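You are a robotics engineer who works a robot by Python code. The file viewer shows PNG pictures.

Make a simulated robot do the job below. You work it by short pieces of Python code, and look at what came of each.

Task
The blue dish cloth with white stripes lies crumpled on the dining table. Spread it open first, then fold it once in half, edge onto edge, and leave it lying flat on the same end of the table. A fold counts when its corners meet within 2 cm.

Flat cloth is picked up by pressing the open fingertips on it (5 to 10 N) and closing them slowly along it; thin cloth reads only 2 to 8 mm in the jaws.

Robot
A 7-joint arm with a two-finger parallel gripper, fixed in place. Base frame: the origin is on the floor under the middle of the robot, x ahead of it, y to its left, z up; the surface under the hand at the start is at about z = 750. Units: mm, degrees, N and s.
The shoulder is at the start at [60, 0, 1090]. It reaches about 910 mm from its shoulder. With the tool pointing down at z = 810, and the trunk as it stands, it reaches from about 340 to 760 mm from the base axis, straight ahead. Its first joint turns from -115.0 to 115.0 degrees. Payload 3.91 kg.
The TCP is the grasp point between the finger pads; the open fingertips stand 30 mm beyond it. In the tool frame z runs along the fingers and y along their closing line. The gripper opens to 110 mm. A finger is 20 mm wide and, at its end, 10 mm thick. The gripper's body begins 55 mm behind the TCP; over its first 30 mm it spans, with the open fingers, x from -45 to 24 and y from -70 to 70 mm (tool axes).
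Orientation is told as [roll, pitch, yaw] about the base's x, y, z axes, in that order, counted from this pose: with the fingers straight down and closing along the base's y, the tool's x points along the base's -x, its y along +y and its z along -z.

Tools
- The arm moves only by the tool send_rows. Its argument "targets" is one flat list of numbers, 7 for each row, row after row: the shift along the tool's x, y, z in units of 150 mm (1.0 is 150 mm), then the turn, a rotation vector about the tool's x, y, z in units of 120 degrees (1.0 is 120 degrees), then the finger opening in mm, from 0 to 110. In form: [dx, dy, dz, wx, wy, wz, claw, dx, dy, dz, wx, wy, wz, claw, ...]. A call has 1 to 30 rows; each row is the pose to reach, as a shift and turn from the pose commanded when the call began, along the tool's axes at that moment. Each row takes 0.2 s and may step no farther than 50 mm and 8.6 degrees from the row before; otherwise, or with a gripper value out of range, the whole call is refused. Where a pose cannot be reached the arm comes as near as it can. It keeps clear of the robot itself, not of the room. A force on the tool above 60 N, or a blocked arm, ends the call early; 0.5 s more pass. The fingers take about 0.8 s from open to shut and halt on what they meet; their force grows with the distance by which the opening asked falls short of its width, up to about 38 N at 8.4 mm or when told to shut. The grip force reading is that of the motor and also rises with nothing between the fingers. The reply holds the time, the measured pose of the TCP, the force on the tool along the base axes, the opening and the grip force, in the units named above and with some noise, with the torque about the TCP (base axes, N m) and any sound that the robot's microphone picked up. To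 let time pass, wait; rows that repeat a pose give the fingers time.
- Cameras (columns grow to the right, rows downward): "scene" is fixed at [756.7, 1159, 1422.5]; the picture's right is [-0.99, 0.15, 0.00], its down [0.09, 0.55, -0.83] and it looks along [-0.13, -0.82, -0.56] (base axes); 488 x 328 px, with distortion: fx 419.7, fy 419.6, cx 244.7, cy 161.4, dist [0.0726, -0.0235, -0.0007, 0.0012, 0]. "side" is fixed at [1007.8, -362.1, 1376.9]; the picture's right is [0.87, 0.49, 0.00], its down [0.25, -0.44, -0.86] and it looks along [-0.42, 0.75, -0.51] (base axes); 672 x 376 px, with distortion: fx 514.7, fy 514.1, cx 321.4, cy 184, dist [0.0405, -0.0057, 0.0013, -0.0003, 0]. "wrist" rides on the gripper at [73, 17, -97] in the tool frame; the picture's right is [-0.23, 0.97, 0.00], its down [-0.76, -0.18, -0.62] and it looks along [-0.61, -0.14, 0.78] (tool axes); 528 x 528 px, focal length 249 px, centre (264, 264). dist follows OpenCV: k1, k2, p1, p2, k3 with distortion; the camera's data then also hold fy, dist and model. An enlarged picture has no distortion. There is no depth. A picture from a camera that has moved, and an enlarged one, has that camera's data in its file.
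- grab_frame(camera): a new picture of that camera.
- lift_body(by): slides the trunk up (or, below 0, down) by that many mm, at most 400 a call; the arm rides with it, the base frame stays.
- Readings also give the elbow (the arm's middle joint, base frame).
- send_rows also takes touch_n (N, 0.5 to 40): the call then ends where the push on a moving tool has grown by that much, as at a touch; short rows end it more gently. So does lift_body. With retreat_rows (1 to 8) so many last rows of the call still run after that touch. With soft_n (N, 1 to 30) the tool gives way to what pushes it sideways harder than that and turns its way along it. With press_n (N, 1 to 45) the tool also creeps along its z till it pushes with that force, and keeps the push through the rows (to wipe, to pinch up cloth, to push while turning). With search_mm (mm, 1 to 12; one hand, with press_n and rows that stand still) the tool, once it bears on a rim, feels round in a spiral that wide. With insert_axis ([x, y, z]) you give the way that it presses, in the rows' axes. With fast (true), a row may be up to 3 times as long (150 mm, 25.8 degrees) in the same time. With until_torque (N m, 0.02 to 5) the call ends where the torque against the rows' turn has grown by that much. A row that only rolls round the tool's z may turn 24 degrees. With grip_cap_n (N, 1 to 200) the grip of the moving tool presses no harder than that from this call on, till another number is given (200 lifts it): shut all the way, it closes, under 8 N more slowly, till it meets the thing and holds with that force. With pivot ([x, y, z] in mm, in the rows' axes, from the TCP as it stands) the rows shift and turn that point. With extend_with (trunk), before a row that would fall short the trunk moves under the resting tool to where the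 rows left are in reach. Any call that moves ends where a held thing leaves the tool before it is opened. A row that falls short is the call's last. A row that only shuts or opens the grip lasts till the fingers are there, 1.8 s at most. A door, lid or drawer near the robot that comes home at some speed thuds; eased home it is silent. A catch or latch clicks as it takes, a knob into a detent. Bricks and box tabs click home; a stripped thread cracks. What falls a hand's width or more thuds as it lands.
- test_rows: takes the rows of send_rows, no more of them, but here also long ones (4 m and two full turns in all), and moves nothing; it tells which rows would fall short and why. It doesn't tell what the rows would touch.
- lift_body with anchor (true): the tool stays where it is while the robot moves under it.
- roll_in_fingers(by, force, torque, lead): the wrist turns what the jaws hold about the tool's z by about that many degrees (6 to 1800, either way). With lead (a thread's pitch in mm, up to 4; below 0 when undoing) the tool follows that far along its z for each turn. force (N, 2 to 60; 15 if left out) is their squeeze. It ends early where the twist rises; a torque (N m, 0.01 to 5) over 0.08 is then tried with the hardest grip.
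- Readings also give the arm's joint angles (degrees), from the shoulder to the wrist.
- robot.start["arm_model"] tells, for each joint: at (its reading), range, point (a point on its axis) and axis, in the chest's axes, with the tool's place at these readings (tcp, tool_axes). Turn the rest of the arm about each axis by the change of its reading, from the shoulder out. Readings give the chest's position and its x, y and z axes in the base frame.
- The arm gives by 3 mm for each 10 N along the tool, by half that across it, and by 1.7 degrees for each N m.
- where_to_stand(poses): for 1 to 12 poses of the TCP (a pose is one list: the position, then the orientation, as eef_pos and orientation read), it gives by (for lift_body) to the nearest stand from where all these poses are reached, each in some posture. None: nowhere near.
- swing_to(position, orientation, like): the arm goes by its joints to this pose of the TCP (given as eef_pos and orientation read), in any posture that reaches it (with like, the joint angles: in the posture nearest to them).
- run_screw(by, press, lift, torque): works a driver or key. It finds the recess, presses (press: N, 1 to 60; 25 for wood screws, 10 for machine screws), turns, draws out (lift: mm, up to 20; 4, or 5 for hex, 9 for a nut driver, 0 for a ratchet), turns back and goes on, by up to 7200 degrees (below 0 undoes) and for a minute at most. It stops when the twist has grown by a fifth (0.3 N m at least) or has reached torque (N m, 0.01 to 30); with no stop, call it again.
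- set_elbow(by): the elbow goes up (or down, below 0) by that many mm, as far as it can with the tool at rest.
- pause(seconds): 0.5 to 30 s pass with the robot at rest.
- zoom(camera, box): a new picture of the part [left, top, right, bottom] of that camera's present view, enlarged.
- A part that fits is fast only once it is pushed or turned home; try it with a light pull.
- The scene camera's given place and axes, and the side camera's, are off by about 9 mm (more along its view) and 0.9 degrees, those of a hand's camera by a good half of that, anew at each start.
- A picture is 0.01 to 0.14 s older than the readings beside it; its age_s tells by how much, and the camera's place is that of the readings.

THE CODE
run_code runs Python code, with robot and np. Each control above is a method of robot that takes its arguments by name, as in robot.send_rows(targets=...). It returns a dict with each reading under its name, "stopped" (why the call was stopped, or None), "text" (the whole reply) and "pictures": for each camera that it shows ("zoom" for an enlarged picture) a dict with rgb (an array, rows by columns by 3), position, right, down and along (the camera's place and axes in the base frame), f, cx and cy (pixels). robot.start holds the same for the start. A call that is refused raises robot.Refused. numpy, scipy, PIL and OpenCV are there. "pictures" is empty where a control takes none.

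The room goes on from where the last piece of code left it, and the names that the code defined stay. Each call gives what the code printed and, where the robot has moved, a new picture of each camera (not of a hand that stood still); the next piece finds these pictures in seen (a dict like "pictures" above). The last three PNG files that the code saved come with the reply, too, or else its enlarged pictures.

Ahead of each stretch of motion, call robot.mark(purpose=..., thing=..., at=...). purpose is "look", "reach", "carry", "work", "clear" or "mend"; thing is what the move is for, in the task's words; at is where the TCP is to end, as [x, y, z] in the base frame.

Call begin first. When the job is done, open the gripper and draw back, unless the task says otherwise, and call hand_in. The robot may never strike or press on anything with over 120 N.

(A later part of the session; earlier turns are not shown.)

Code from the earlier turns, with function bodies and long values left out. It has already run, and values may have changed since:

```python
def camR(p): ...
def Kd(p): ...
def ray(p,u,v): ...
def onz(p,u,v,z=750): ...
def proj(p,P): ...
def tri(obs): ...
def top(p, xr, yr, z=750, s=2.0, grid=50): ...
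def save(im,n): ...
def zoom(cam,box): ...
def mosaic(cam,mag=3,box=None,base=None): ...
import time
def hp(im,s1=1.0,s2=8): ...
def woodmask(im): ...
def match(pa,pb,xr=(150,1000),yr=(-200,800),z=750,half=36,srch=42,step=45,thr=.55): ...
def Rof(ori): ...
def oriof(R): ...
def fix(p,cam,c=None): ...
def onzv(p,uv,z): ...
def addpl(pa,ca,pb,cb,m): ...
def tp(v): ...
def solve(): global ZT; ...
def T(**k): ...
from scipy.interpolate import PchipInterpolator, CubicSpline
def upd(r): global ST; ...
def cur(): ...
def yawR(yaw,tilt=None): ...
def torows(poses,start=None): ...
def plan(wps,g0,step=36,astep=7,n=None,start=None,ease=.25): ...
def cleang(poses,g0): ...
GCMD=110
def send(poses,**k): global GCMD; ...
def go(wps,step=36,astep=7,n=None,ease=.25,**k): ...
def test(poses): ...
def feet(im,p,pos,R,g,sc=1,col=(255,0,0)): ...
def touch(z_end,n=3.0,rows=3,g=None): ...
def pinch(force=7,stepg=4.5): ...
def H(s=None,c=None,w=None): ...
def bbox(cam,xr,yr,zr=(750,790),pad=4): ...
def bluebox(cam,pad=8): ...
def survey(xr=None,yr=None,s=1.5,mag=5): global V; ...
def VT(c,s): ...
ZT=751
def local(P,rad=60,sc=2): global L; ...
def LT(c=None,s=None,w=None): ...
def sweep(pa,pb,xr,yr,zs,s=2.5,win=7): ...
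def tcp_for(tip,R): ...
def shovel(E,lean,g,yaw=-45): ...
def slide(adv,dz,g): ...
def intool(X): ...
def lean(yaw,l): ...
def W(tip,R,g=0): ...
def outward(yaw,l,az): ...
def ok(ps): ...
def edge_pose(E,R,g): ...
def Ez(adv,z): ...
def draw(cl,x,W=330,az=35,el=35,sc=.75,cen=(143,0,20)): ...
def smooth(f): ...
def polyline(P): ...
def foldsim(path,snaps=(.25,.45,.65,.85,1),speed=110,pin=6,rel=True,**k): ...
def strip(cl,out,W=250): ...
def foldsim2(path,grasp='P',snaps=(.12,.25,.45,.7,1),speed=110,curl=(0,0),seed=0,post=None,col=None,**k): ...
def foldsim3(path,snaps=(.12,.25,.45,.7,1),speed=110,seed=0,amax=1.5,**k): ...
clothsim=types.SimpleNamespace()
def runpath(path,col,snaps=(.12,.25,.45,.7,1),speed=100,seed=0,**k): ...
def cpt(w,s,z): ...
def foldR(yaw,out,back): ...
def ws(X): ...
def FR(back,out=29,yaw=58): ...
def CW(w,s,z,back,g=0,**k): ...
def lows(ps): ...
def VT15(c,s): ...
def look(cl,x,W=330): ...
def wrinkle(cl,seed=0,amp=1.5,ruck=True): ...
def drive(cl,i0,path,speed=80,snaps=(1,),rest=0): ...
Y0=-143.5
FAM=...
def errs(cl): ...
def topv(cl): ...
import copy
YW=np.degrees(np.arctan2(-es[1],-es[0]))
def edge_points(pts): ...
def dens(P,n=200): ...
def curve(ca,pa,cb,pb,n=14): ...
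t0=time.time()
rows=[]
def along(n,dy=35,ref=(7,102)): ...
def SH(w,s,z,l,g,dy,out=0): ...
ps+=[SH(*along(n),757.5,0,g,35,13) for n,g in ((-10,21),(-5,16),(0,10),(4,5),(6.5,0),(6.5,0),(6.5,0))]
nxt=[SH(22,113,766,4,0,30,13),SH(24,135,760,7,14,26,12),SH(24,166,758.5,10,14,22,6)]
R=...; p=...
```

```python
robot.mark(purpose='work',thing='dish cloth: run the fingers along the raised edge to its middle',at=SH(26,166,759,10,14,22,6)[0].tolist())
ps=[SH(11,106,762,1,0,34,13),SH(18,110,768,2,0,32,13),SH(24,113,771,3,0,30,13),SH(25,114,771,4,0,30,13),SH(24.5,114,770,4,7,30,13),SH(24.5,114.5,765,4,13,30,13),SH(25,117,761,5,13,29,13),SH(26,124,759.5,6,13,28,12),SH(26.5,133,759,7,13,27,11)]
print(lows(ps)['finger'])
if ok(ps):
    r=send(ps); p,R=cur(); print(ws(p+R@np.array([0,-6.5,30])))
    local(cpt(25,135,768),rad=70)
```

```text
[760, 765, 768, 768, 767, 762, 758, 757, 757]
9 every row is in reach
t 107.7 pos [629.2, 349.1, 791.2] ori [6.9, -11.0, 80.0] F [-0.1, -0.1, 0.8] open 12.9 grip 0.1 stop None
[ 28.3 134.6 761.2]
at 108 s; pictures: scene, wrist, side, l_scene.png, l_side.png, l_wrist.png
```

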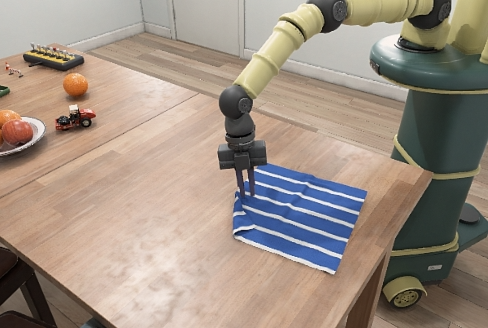

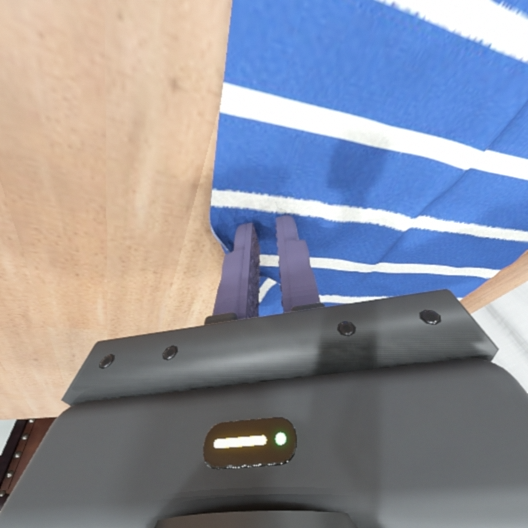

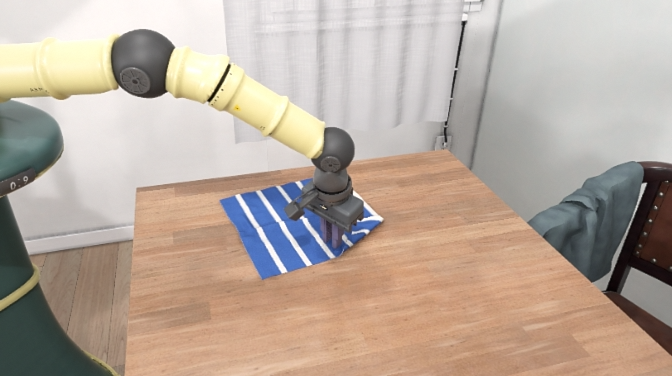

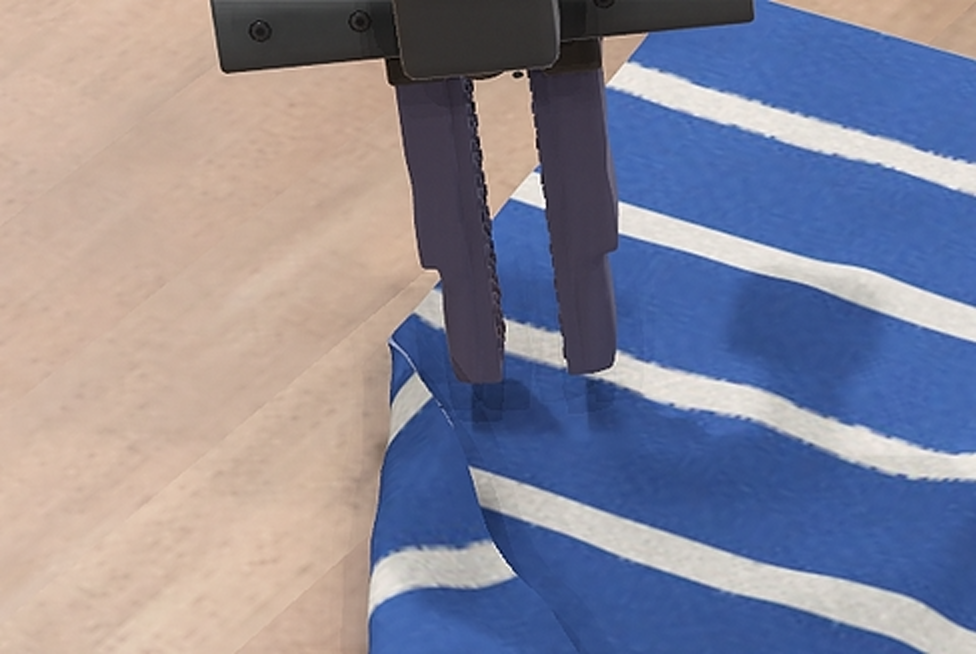

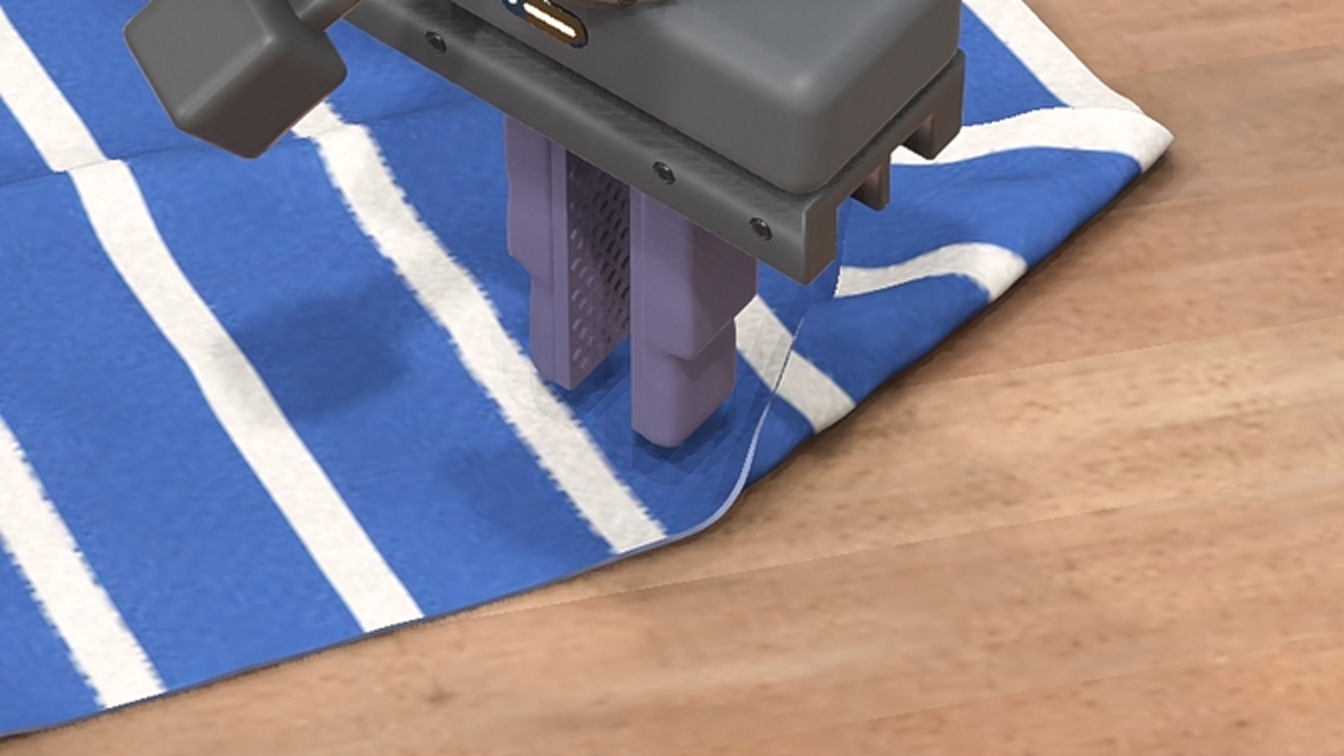

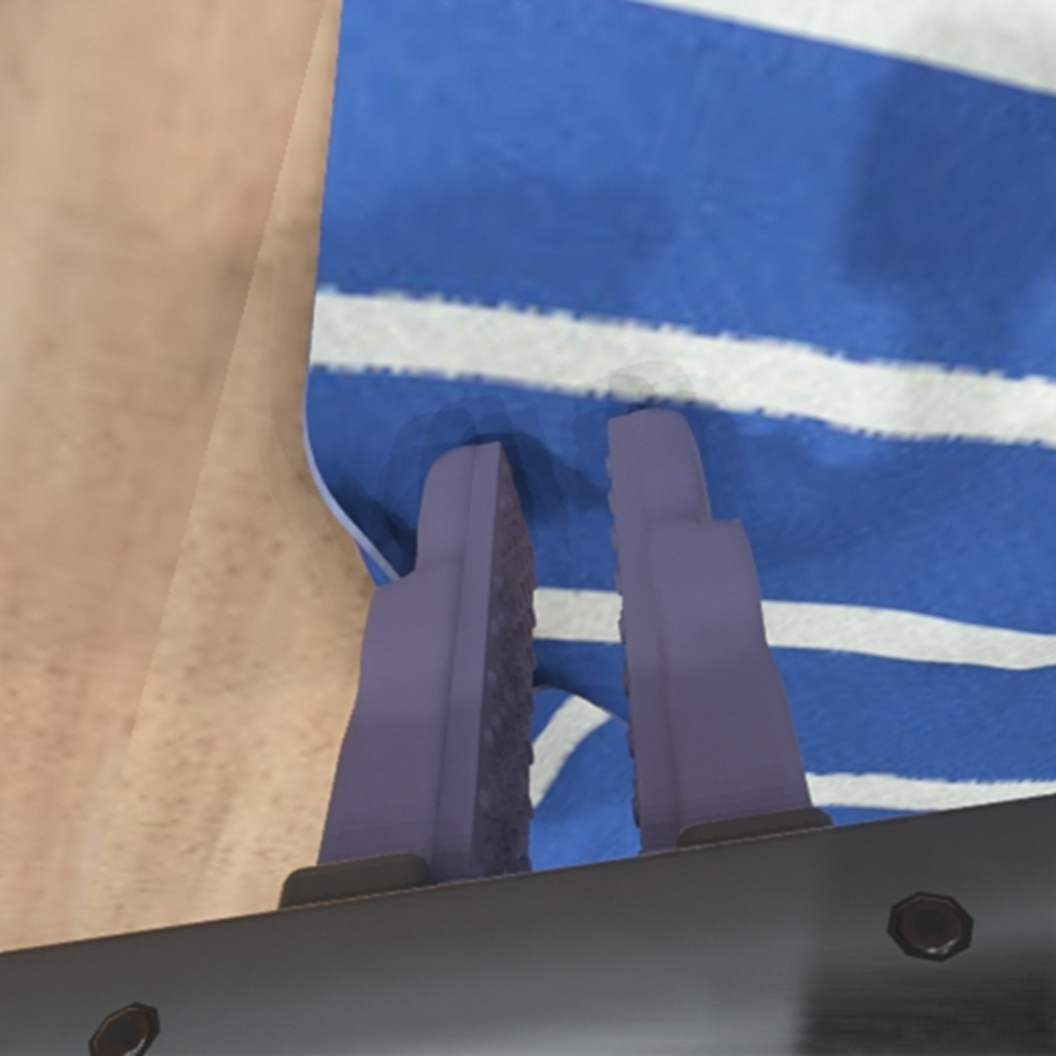

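```python
print('s3',ws(LT((413,311),(665,535),(311,367))[0]),'s4a',ws(LT((432,394),(792,350))[0]),'s4b',ws(LT((417,373),(776,385))[0]),'s5',ws(LT((493,540),(835,297),(580,694))[0]))
curve(L['side'],[(665,535),(700,528),(725,510),(742,485),(752,445),(765,410),(776,385)],L['scene'],[(413,311),(398,327),(390,340),(400,349),(410,361),(417,373),(432,394)],9)
curve(L['side'],[(665,535),(700,528),(725,510),(742,485),(752,445)],L['wrist'],[(311,367),(305,420),(315,475),(345,518),(400,578)],7)
b=fix(zoom('scene',[222,190,304,250]),'scene'); print('pivot',ws(onz(fix(seen['scene'],'scene'),233,237,755)))
```

```text
s3 [ -1.9 148.2 754.6] s4a [ 24.3 110.7 767.2] s4b [ 17.5 117.3 765.8] s5 [ 49.4  87.5 755.1]
[665. 535.] [ -0.3 148.5 753.8] [0.1, 0.1]
[691. 531.] [ -0.8 143.7 753.6] [0.0, 0.0]
[713. 521.] [ -0.4 139.  754.1] [0.0, 0.0]
[731. 503.] [  1.  134.8 756. ] [0.2, 0.2]
[743. 481.] [  2.9 131.5 758.7] [0.2, 0.2]
[749. 456.] [  4.6 129.3 762.3] [0.0, 0.0]
[756. 432.] [  6.5 127.  765.7] [0.0, 0.0]
[766. 408.] [  8.4 124.2 769. ] [0.0, 0.0]
[776. 385.] [ 10.2 121.3 772.1] [0.0, 0.0]
[665. 535.] [ -4.4 150.1 758.1] [0.7, 0.7]
[688. 532.] [ -4.4 146.  756.8] [0.0, 0.0]
[709. 524.] [ -4.3 141.8 757.3] [0.0, 0.0]
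[727. 508.] [ -3.7 138.  759. ] [0.0, 0.0]
[740. 489.] [ -2.3 134.6 761.3] [0.0, 0.0]
[748. 468.] [  0.4 131.8 763.2] [0.0, 0.0]
[752. 445.] [  3.6 129.3 765.5] [0.0, 0.0]
pivot [ 68.6   1.1 755. ]
at 108 s; pictures: 352_zoom.png
```

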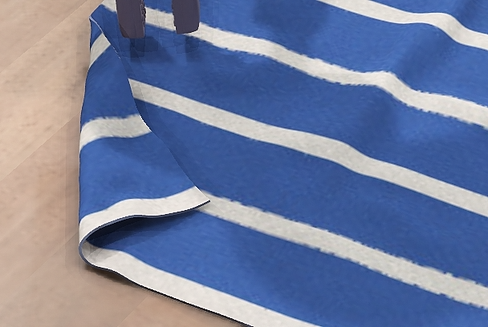

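```python
al=lambda n: along(n,37,(6.5,127))
ps=cleang(plan([SH(24,134,776,5,16,29,11),SH(*al(-8),780,1,23,35,11),SH(*al(-14),768,0,23,37,11),SH(*al(-14),756.5,0,23,37,11)],GCMD,step=14),GCMD)
print(lows(ps)['finger'])
if ok(ps):
    robot.mark(purpose='reach',thing='dish cloth, raised edge near its middle',at=SH(*al(5),756.5,0,0,37,11)[0].tolist())
    r=send(ps); p,R=cur(); print(ws(p+R@np.array([0,-11.5,30])),al(-14))
    local(cpt(8,127,763),rad=50)
```

```text
[762, 772, 777, 778, 768, 758, 755]
7 every row is in reach
t 109.6 pos [660.1, 343.6, 784.1] ori [0.0, -10.7, 91.5] F [-0.4, 0.9, 0.5] open 22.7 grip 0.2 stop None
[ -5.7 116.1 754.6] (np.float64(-4.6808971406621005), np.float64(118.57458967587132))
at 110 s; pictures: scene, wrist, side, l_scene.png, l_side.png, l_wrist.png
```

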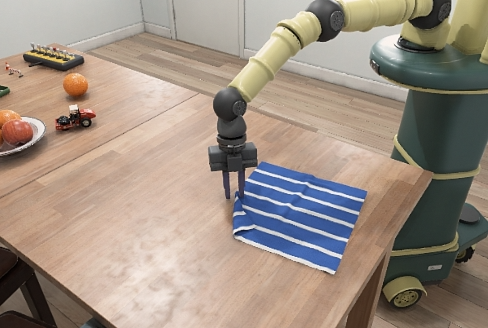

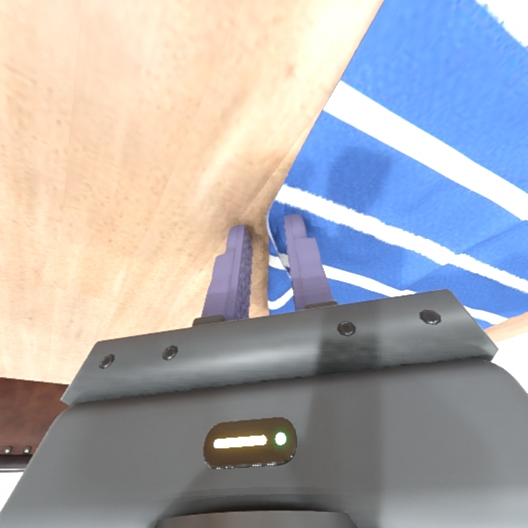

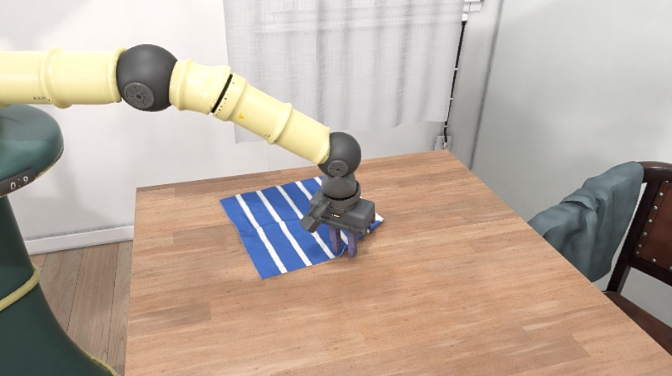

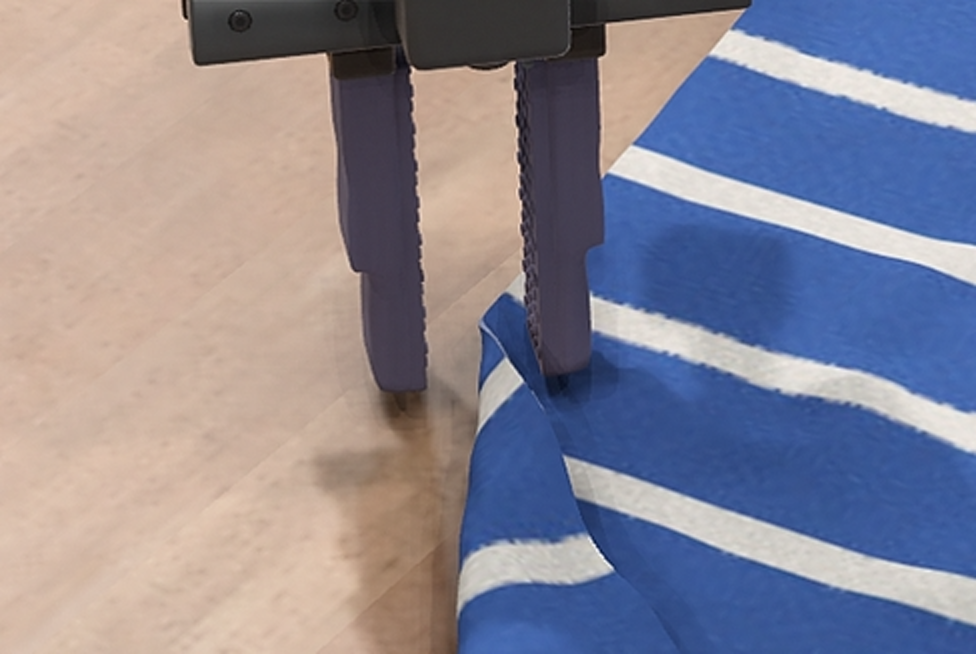

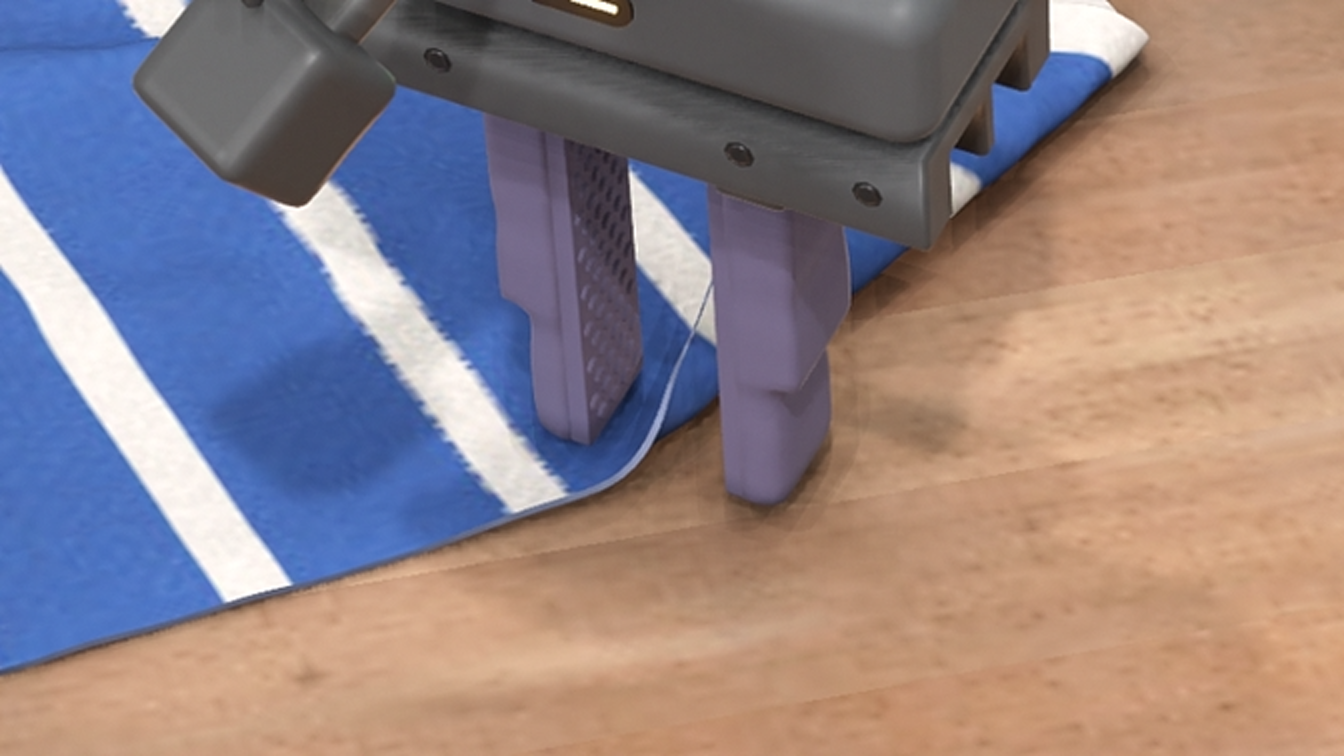

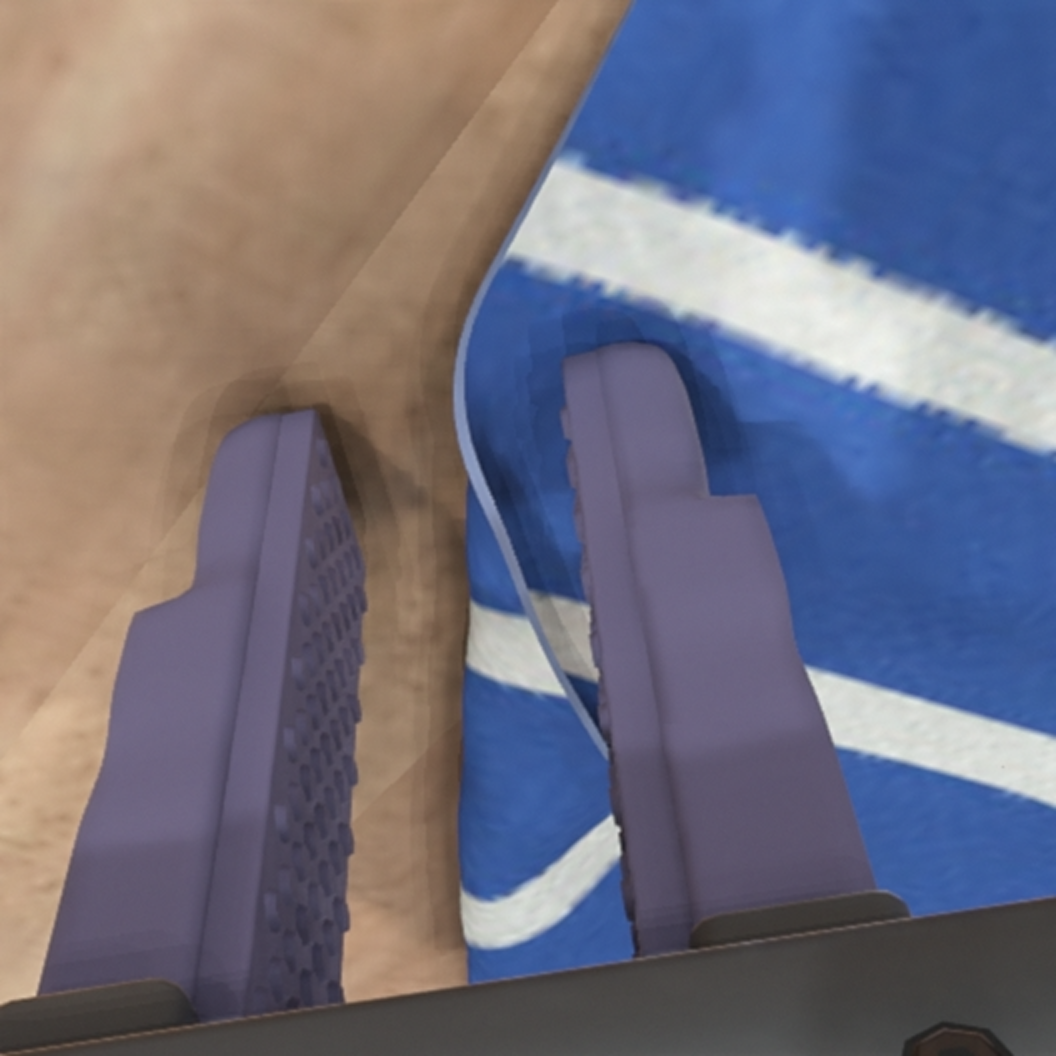

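```python
p,R=cur()
r=send([(p+R@np.array([0,y,0])+[0,0,z],R,g) for y,z,g in ((2,.5,18),(4,.7,13),(6,.8,8),(7.5,.8,4),(8.5,.8,0),(8.5,.8,0),(8.5,.8,0))])
CT=np.array([0,0,21.5]); p,R=cur(); print(ws(p+R@CT))
def GW(w,s,z,back,al_,out,g=0): return CW(w,s,z,back,g,yaw=YW+al_,out=out)
ps=plan([GW(24,133,777,12,30,9),GW(46,139,784,28,22,5),GW(72,139,787,40,14,0),GW(100,134,787,44,7,-4)],0,step=13,astep=7,ease=.2)
print(lows(ps))
if r['opening']>1.0 and ok(ps+[GW(140,123,787,44,0,-6),GW(220,123,787,44,0,-6),GW(290,123,775,44,0,-6)]):
    robot.mark(purpose='work',thing='dish cloth: fold it in half',at=GW(290,123,775,44,0,-6)[0].tolist())
    r=send(ps); p,R=cur(); print(ws(p+R@CT))
    V['scene']=fix(mosaic('scene',5,box=[225,150,375,280]),'scene'); V['side']=fix(mosaic('side',5,box=[210,165,400,290]),'side')
    for k in V: save(V[k]['rgb'],f'v_{k}.png')
```

```text
t 111.0 pos [652.6, 340.4, 784.0] ori [0.1, -10.7, 91.5] F [0.1, 0.0, 0.5] open 2.1 grip 13.1 stop None
[  6.7 131.3 762.9]
{'finger': [754, 759, 764, 767, 769, 771, 772, 773, 773, 773, 773, 773], 'body': [834, 836, 835, 832, 827, 820, 815, 809, 804, 800, 797, 797], 'cam': [851, 855, 857, 858, 856, 852, 849, 846, 843, 841, 839, 839]}
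15 every row is in reach
t 114.7 pos [565.4, 404.7, 802.7] ori [-44.1, 2.7, 58.3] F [0.3, 0.5, -0.6] open 2.1 grip 13.5 stop None
[ 97.6 132.9 787.3]
at 115 s; pictures: scene, wrist, side, v_scene.png, v_side.png
```

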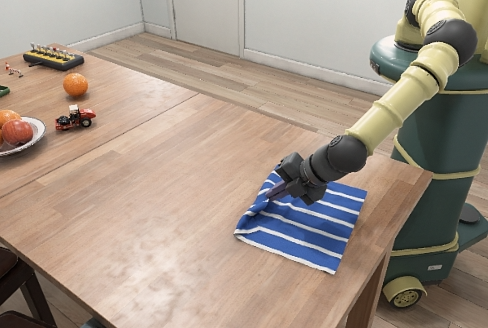

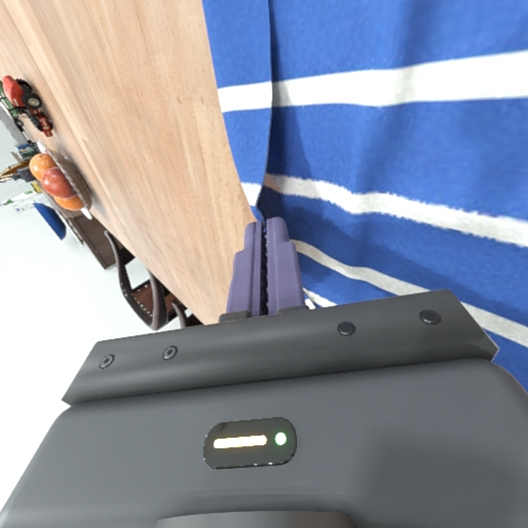

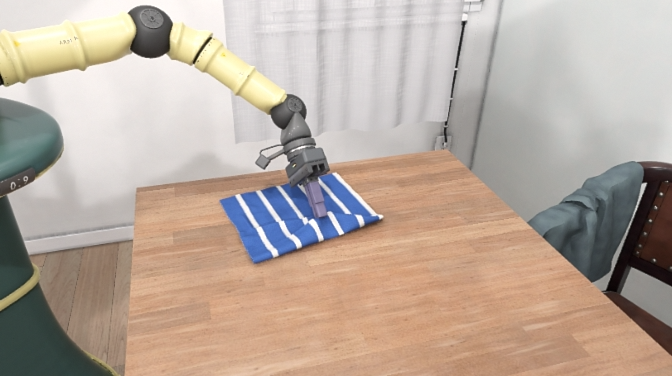

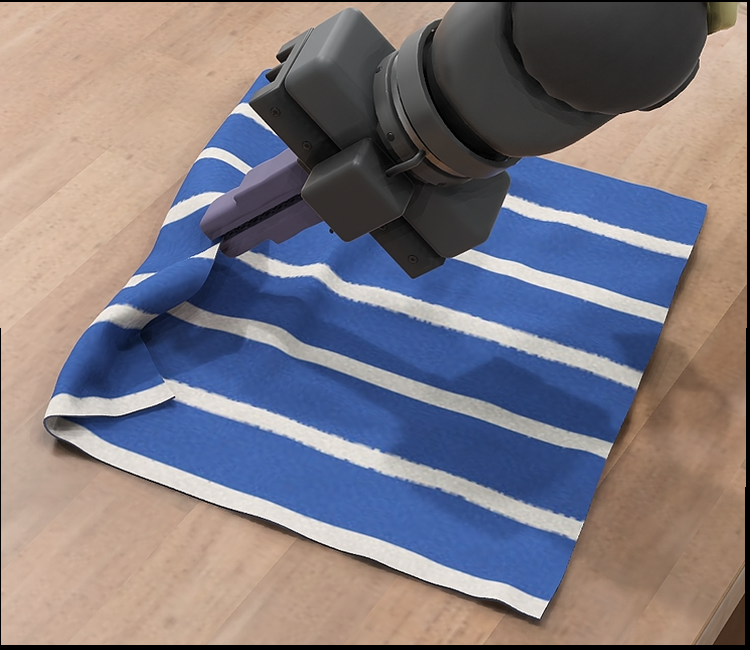

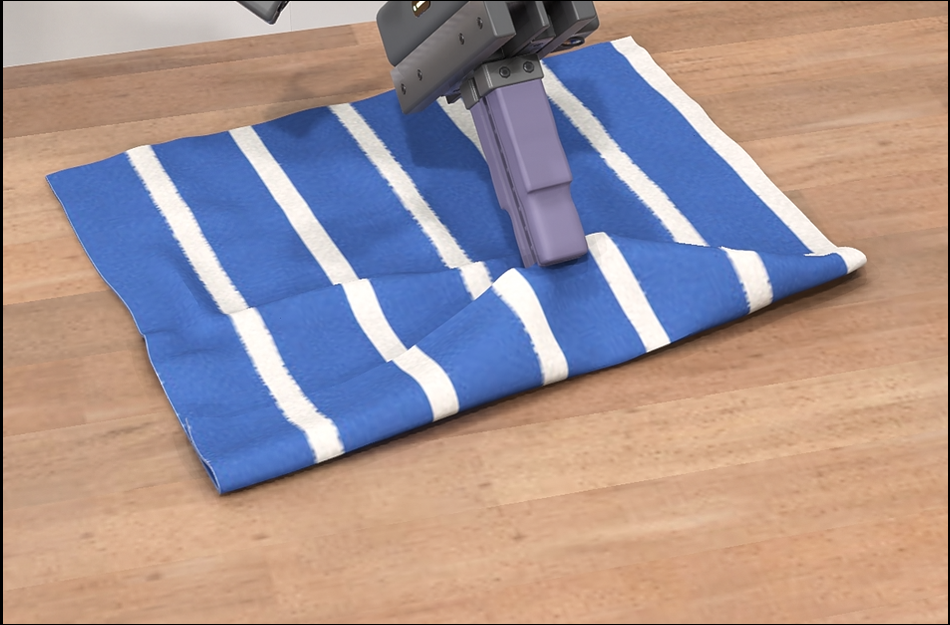

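```python
def pz_(cam,uv,z): return ws(onz(V[cam],*uv,z))
print('C',pz_('scene',(175,399),755),'crease C',ws(VT((44,425),(866,260))[0]),'crease A',pz_('side',(220,491),755),'A',pz_('side',(188,424),754))
print('s1 edge',pz_('side',(305,391),754),'s2 edge',pz_('side',(415,346),760),'s5',ws(VT((142,330),(757,251))[0]),'s4',ws(VT((217,252),(604,233))[0]))
print('B',pz_('side',(46,176),751.5),'D',pz_('scene',(541,619),753))
zz=fix(zoom('side',[232,235,300,280]),'side')
save(np.hstack([top(V[c],(300,720),(180,640),ZT+3,1.6) for c in V]),'a.png')
```

```text
C [111.7  47.6 755. ] crease C [ 70.2   1.9 760.7] crease A [ 43.8 295.5 755. ] A [ 88.3 293.7 754. ]
s1 edge [ 89.6 245.3 754. ] s2 edge [ 91.9 197.6 760. ] s5 [ 84.6  54.4 775. ] s4 [100.5 111.7 786.7]
B [288.1 295.8 751.5] D [293.8   3.5 753. ]
at 115 s; pictures: a.png
```

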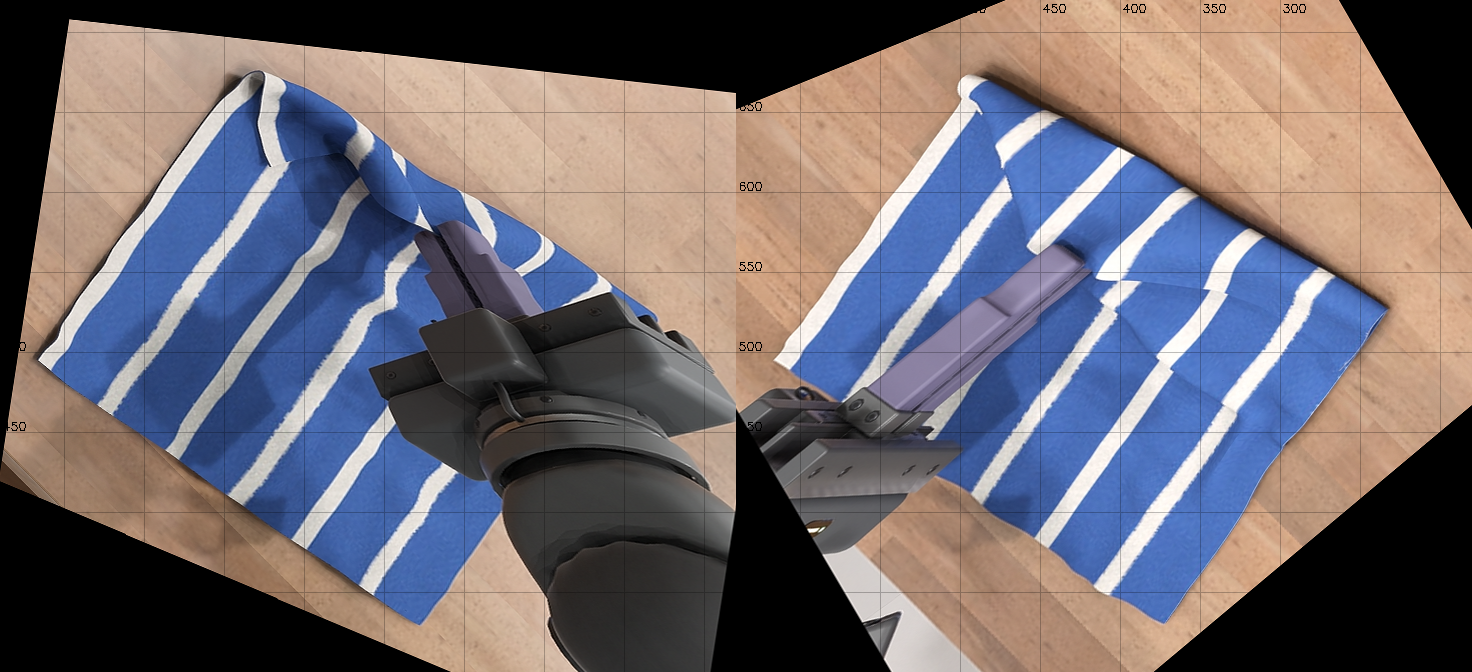

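```python
for z in (755,760,765,770): print(z,pz_('scene',(142,330),z),pz_('scene',(158,315),z))
local(cpt(95,60,765),rad=70)
```

```text
755 [ 78.7  81.6 755. ] [ 80.8  94.2 755. ]
760 [ 81.1  76.6 760. ] [ 83.1  89.2 760. ]
765 [ 83.4  71.7 765. ] [ 85.5  84.1 765. ]
770 [ 85.8  66.7 770. ] [ 87.9  79.1 770. ]
at 115 s; pictures: l_scene.png, l_side.png, l_wrist.png
```

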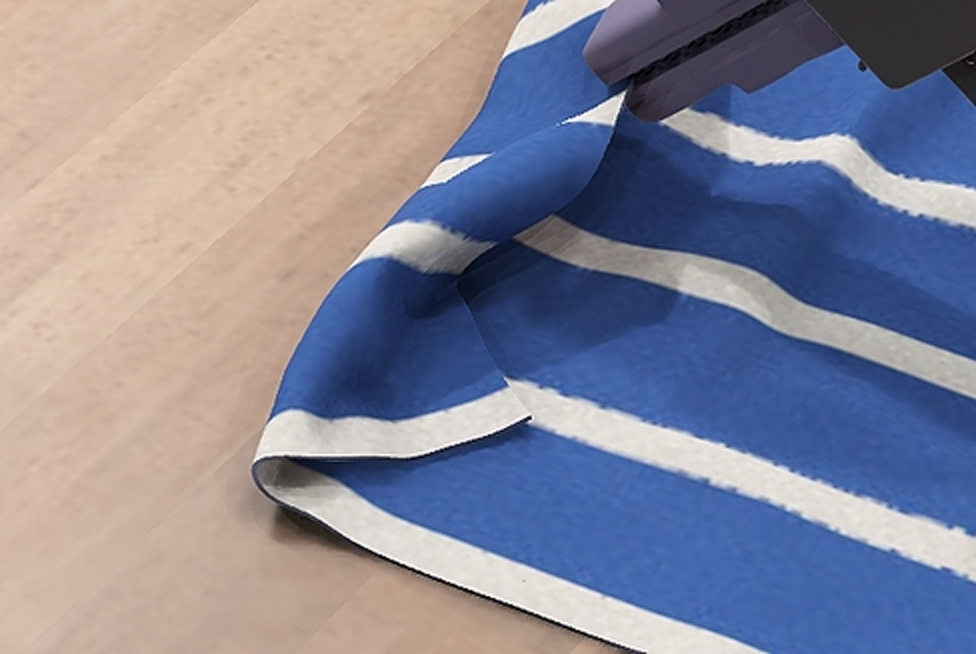

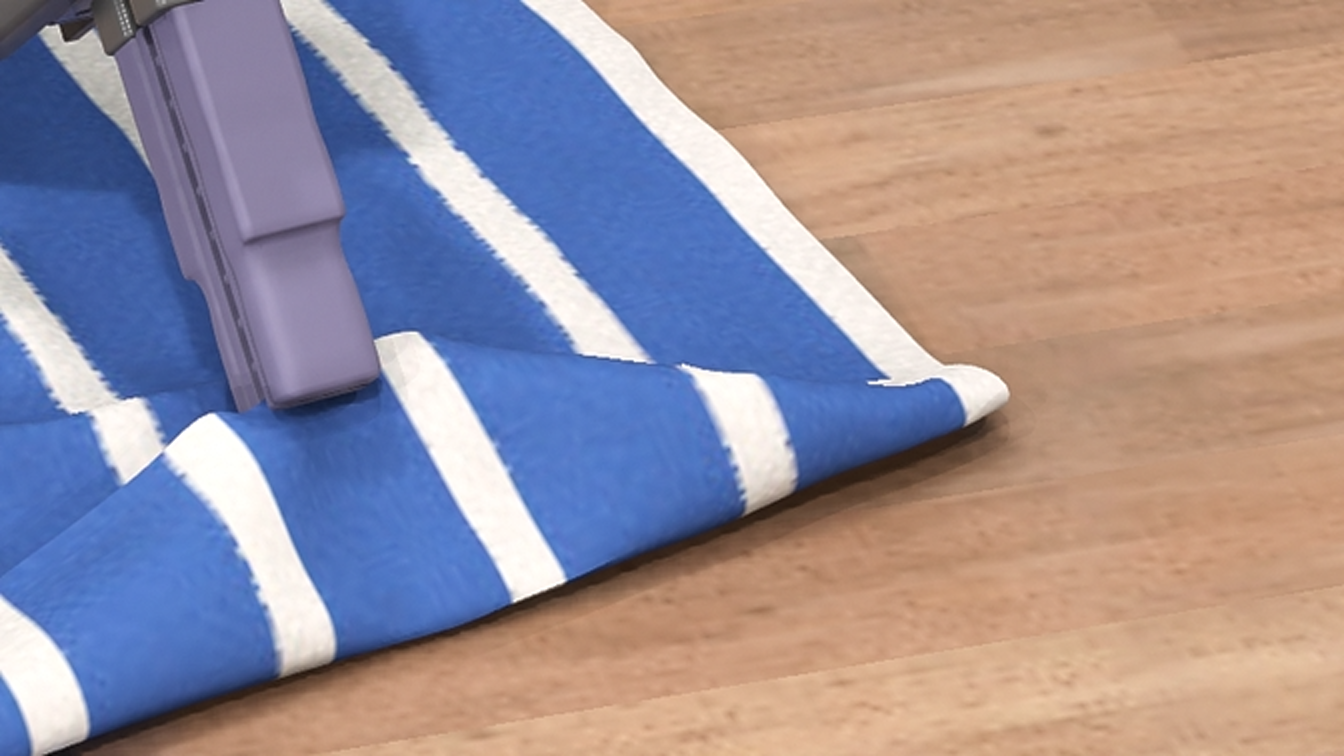

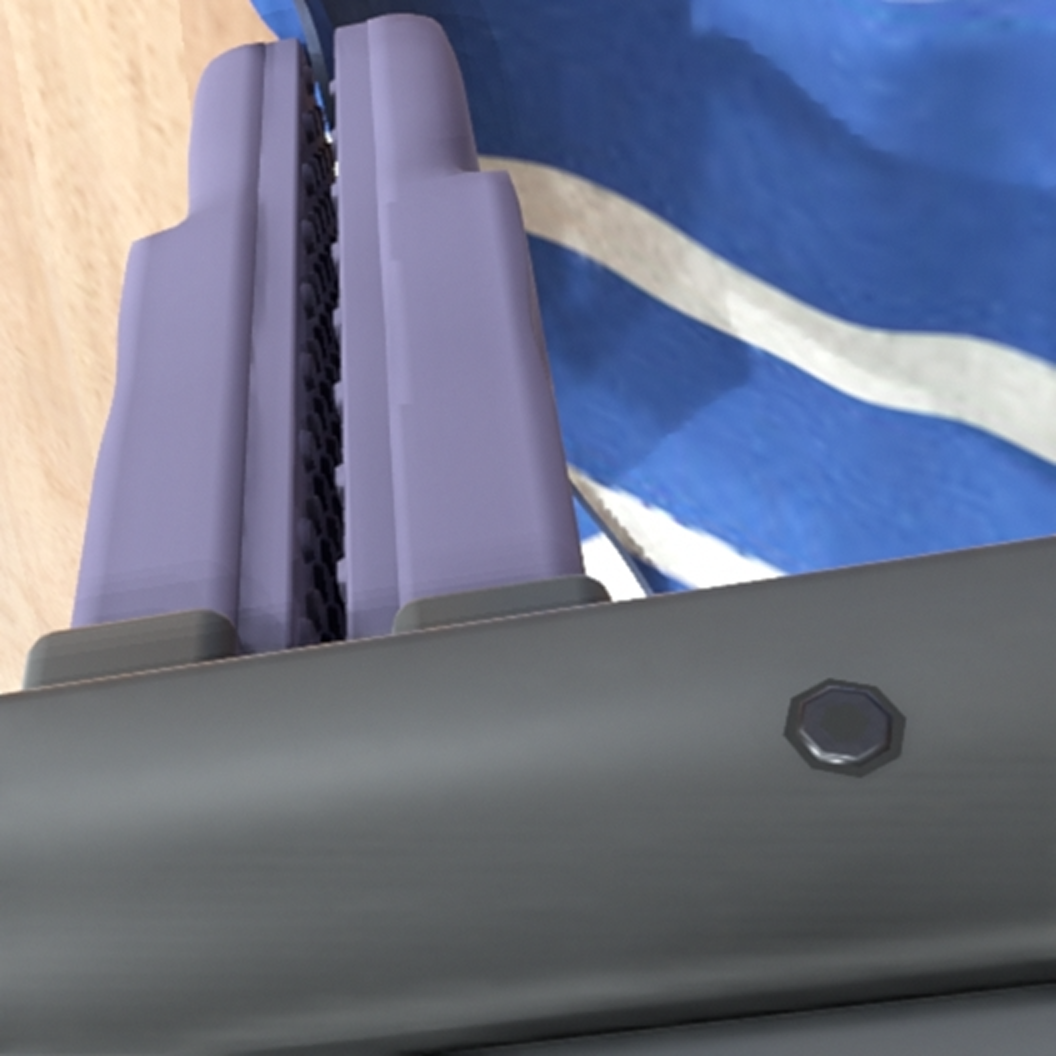

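```python
def sp(w,s,z): return (w,Y0+s*287/296,z)
def setup(k):
    cl=clothsim.Cloth(n=21,mu=.7,**k); wrinkle(cl,amp=1.)
    drive(cl,0,[sp(5,0,16),sp(28,7,32),sp(62,24,36),sp(95,48,25),sp(98,56,6)],speed=90)
    i0=9
    for i in range(500):  # hold the corner while the hand takes the edge
        cl.step(([0],cl.x[[0]].copy()))
    x=cl.x[i0].copy(); c=cl.x[0].copy()
    drive(cl,i0,[sp(24,135,26),sp(46,141,33),sp(72,141,36),sp(98,135,36)],speed=60)
    return cl
KS=[dict(Lb=Lb,yld=y,shear=sh,alt=alt,flip=fl,muc=mc) for Lb,y,sh,alt,fl,mc in ((10,1.5,1,True,False,.6),(10,1.5,.1,True,False,.6),(10,1.,.1,False,False,.6),(10,1.,.1,False,True,.6),(13,.6,.1,True,False,.9),(8,1.5,.03,True,False,.9))]
t0=time.time(); CL=[setup(k) for k in KS]; print(time.time()-t0)
for cl in CL: print([(cl.x[i]-[0,Y0,0]).round().tolist() for i in (0,3,5,20)])
save(np.vstack([np.hstack([draw(cl,cl.x,W=250,az=20,el=35,sc=1.1,cen=(90,-50,0)) for cl in CL]),np.hstack([topv(cl) for cl in CL])]),'a.png')
```

```text
96.19432830810547
[[107.0, 71.0, 2.0], [66.0, 84.0, 3.0], [93.0, 86.0, 9.0], [108.0, 282.0, 2.0]]
[[105.0, 74.0, 2.0], [64.0, 85.0, 3.0], [91.0, 89.0, 7.0], [86.0, 284.0, 2.0]]
[[69.0, 16.0, 5.0], [90.0, 54.0, 2.0], [99.0, 80.0, 9.0], [64.0, 280.0, 3.0]]
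[[107.0, 37.0, 2.0], [78.0, 69.0, 2.0], [79.0, 89.0, 4.0], [86.0, 285.0, 2.0]]
[[107.0, 63.0, 2.0], [66.0, 74.0, 6.0], [82.0, 84.0, 21.0], [59.0, 278.0, 4.0]]
[[104.0, 49.0, 2.0], [72.0, 79.0, 2.0], [78.0, 89.0, 10.0], [57.0, 275.0, 2.0]]
at 115 s; pictures: a.png
```

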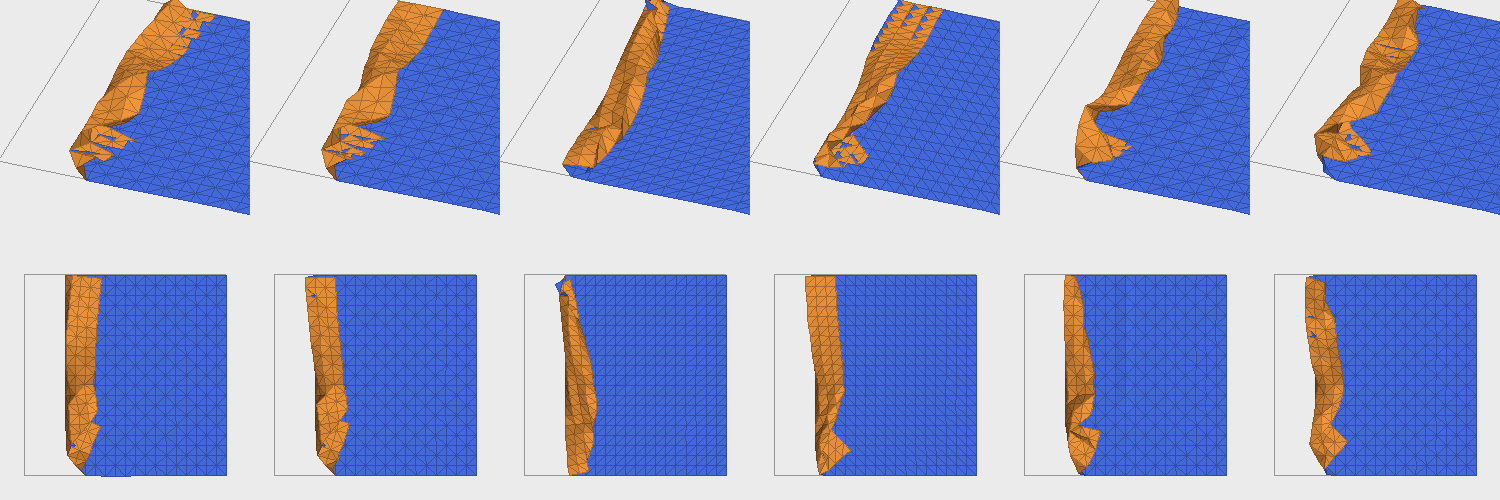

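```python
END=[sp(250,133,30),sp(289,133,15)]
FIX={'same':[sp(140,133,36),sp(200,133,36)],
     'low':[sp(115,133,22),sp(200,133,22)],
     'h60':[sp(110,133,58),sp(150,133,62),sp(200,133,45)],
     'h85':[sp(105,133,70),sp(140,133,88),sp(200,133,60)],
     'toA':[sp(120,155,36),sp(160,150,36),sp(210,133,32)]}
t0=time.time(); rows=[]
for nm,pa in FIX.items():
    ims=[]; res=[]
    for j in (1,3,4,5):
        cl=copy.deepcopy(CL[j]); o=drive(cl,9,pa+END,speed=90,rest=400,snaps=(.4,))
        res.append(errs(cl)); ims.append(np.hstack([draw(cl,o[0],W=190,az=20,el=35,sc=.8,cen=(120,-50,0)),draw(cl,cl.x,W=190,sc=.6,az=0,el=89.9)]))
    print(nm,res,round(time.time()-t0)); rows.append(np.hstack(ims))
save(np.vstack(rows),'a.png')
```

```text
same [(142, 2, 21), (141, 3, 17), (123, 125, 22), (127, 147, 20)] 48
low [(123, 2, 7), (108, 2, 13), (110, 119, 21), (108, 125, 26)] 80
h60 [(149, 103, 21), (124, 3, 12), (141, 138, 21), (111, 158, 20)] 137
h85 [(145, 106, 22), (119, 3, 12), (138, 127, 21), (127, 141, 20)] 202
toA [(151, 2, 22), (152, 3, 20), (112, 104, 23), (119, 151, 21)] 256
at 115 s; pictures: a.png
```

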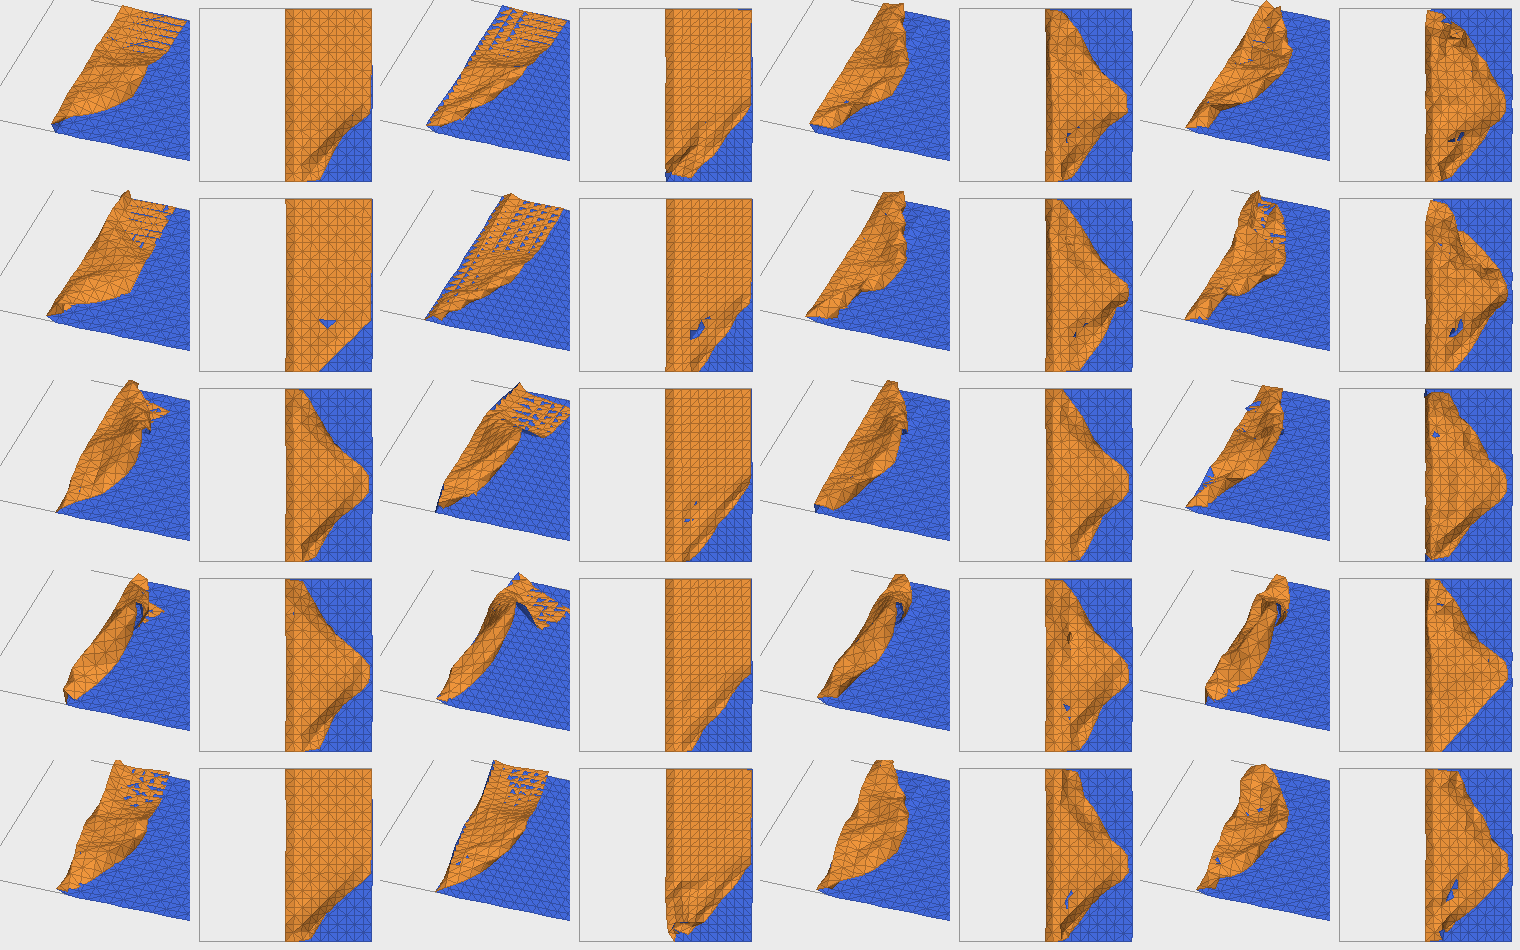

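```python
t0=time.time(); CA=[]; rows=[]
for k in (dict(Lb=10,yld=1.5,shear=.1,alt=True),dict(Lb=10,yld=1.,shear=.1,alt=False,flip=True),dict(Lb=13,yld=.7,shear=.1,alt=True),dict(Lb=8,yld=2.,shear=.1,alt=True)):
    ims=[]
    for mc in (.2,.4,.7):
        cl=clothsim.Cloth(n=21,mu=.7,muc=mc,**k); wrinkle(cl,amp=1.)
        drive(cl,0,[sp(5,0,16),sp(28,7,34),sp(62,18,39),sp(108,34,37),sp(109,34,26)],speed=100,rest=600)
        e=cl.x[:21]-[0,Y0,0]; print(k,mc,'C',e[0].round(),'z',e[2:14,2].round().astype(int).tolist()); CA.append(cl); ims.append(topv(cl))
    rows.append(np.hstack(ims))
print(time.time()-t0); save(np.vstack([np.hstack(rows[:2]),np.hstack(rows[2:])]),'a.png')
```

```text
{'Lb': 10, 'yld': 1.5, 'shear': 0.1, 'alt': True} 0.2 C [86. 86.  2.] z [3, 2, 2, 3, 0, 0, 0, 0, 0, 0, 0, 0]
{'Lb': 10, 'yld': 1.5, 'shear': 0.1, 'alt': True} 0.4 C [86. 86.  2.] z [2, 2, 2, 3, 0, 0, 0, 0, 0, 0, 0, 0]
{'Lb': 10, 'yld': 1.5, 'shear': 0.1, 'alt': True} 0.7 C [86. 79.  2.] z [2, 2, 2, 2, 0, 0, 0, 0, 0, 0, 0, 0]
{'Lb': 10, 'yld': 1.0, 'shear': 0.1, 'alt': False, 'flip': True} 0.2 C [86. 85.  2.] z [2, 2, 2, 2, 0, 0, 0, 0, 0, 0, 0, 0]
{'Lb': 10, 'yld': 1.0, 'shear': 0.1, 'alt': False, 'flip': True} 0.4 C [90. 67.  2.] z [2, 2, 3, 5, 11, 2, 0, 0, 0, 0, 0, 0]
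{'Lb': 10, 'yld': 1.0, 'shear': 0.1, 'alt': False, 'flip': True} 0.7 C [100.  53.   2.] z [2, 2, 2, 5, 8, 13, 11, 4, 1, 0, 0, 0]
{'Lb': 13, 'yld': 0.7, 'shear': 0.1, 'alt': True} 0.2 C [57. 57.  2.] z [2, 2, 1, 1, 0, 0, 0, 0, 0, 0, 0, 0]
{'Lb': 13, 'yld': 0.7, 'shear': 0.1, 'alt': True} 0.4 C [57. 57.  2.] z [2, 2, 0, 1, 0, 0, 0, 0, 0, 0, 0, 0]
{'Lb': 13, 'yld': 0.7, 'shear': 0.1, 'alt': True} 0.7 C [57. 57.  2.] z [2, 3, 0, 1, 0, 0, 0, 0, 0, 0, 0, 0]
{'Lb': 8, 'yld': 2.0, 'shear': 0.1, 'alt': True} 0.2 C [86. 86.  2.] z [2, 2, 2, 3, 0, 0, 0, 0, 0, 0, 0, 0]
{'Lb': 8, 'yld': 2.0, 'shear': 0.1, 'alt': True} 0.4 C [86. 86.  2.] z [3, 2, 2, 2, 0, 0, 0, 0, 0, 0, 0, 0]
{'Lb': 8, 'yld': 2.0, 'shear': 0.1, 'alt': True} 0.7 C [86. 86.  2.] z [3, 2, 2, 3, 0, 0, 0, 0, 0, 0, 0, 0]
101.90538024902344
at 115 s; pictures: a.png
```

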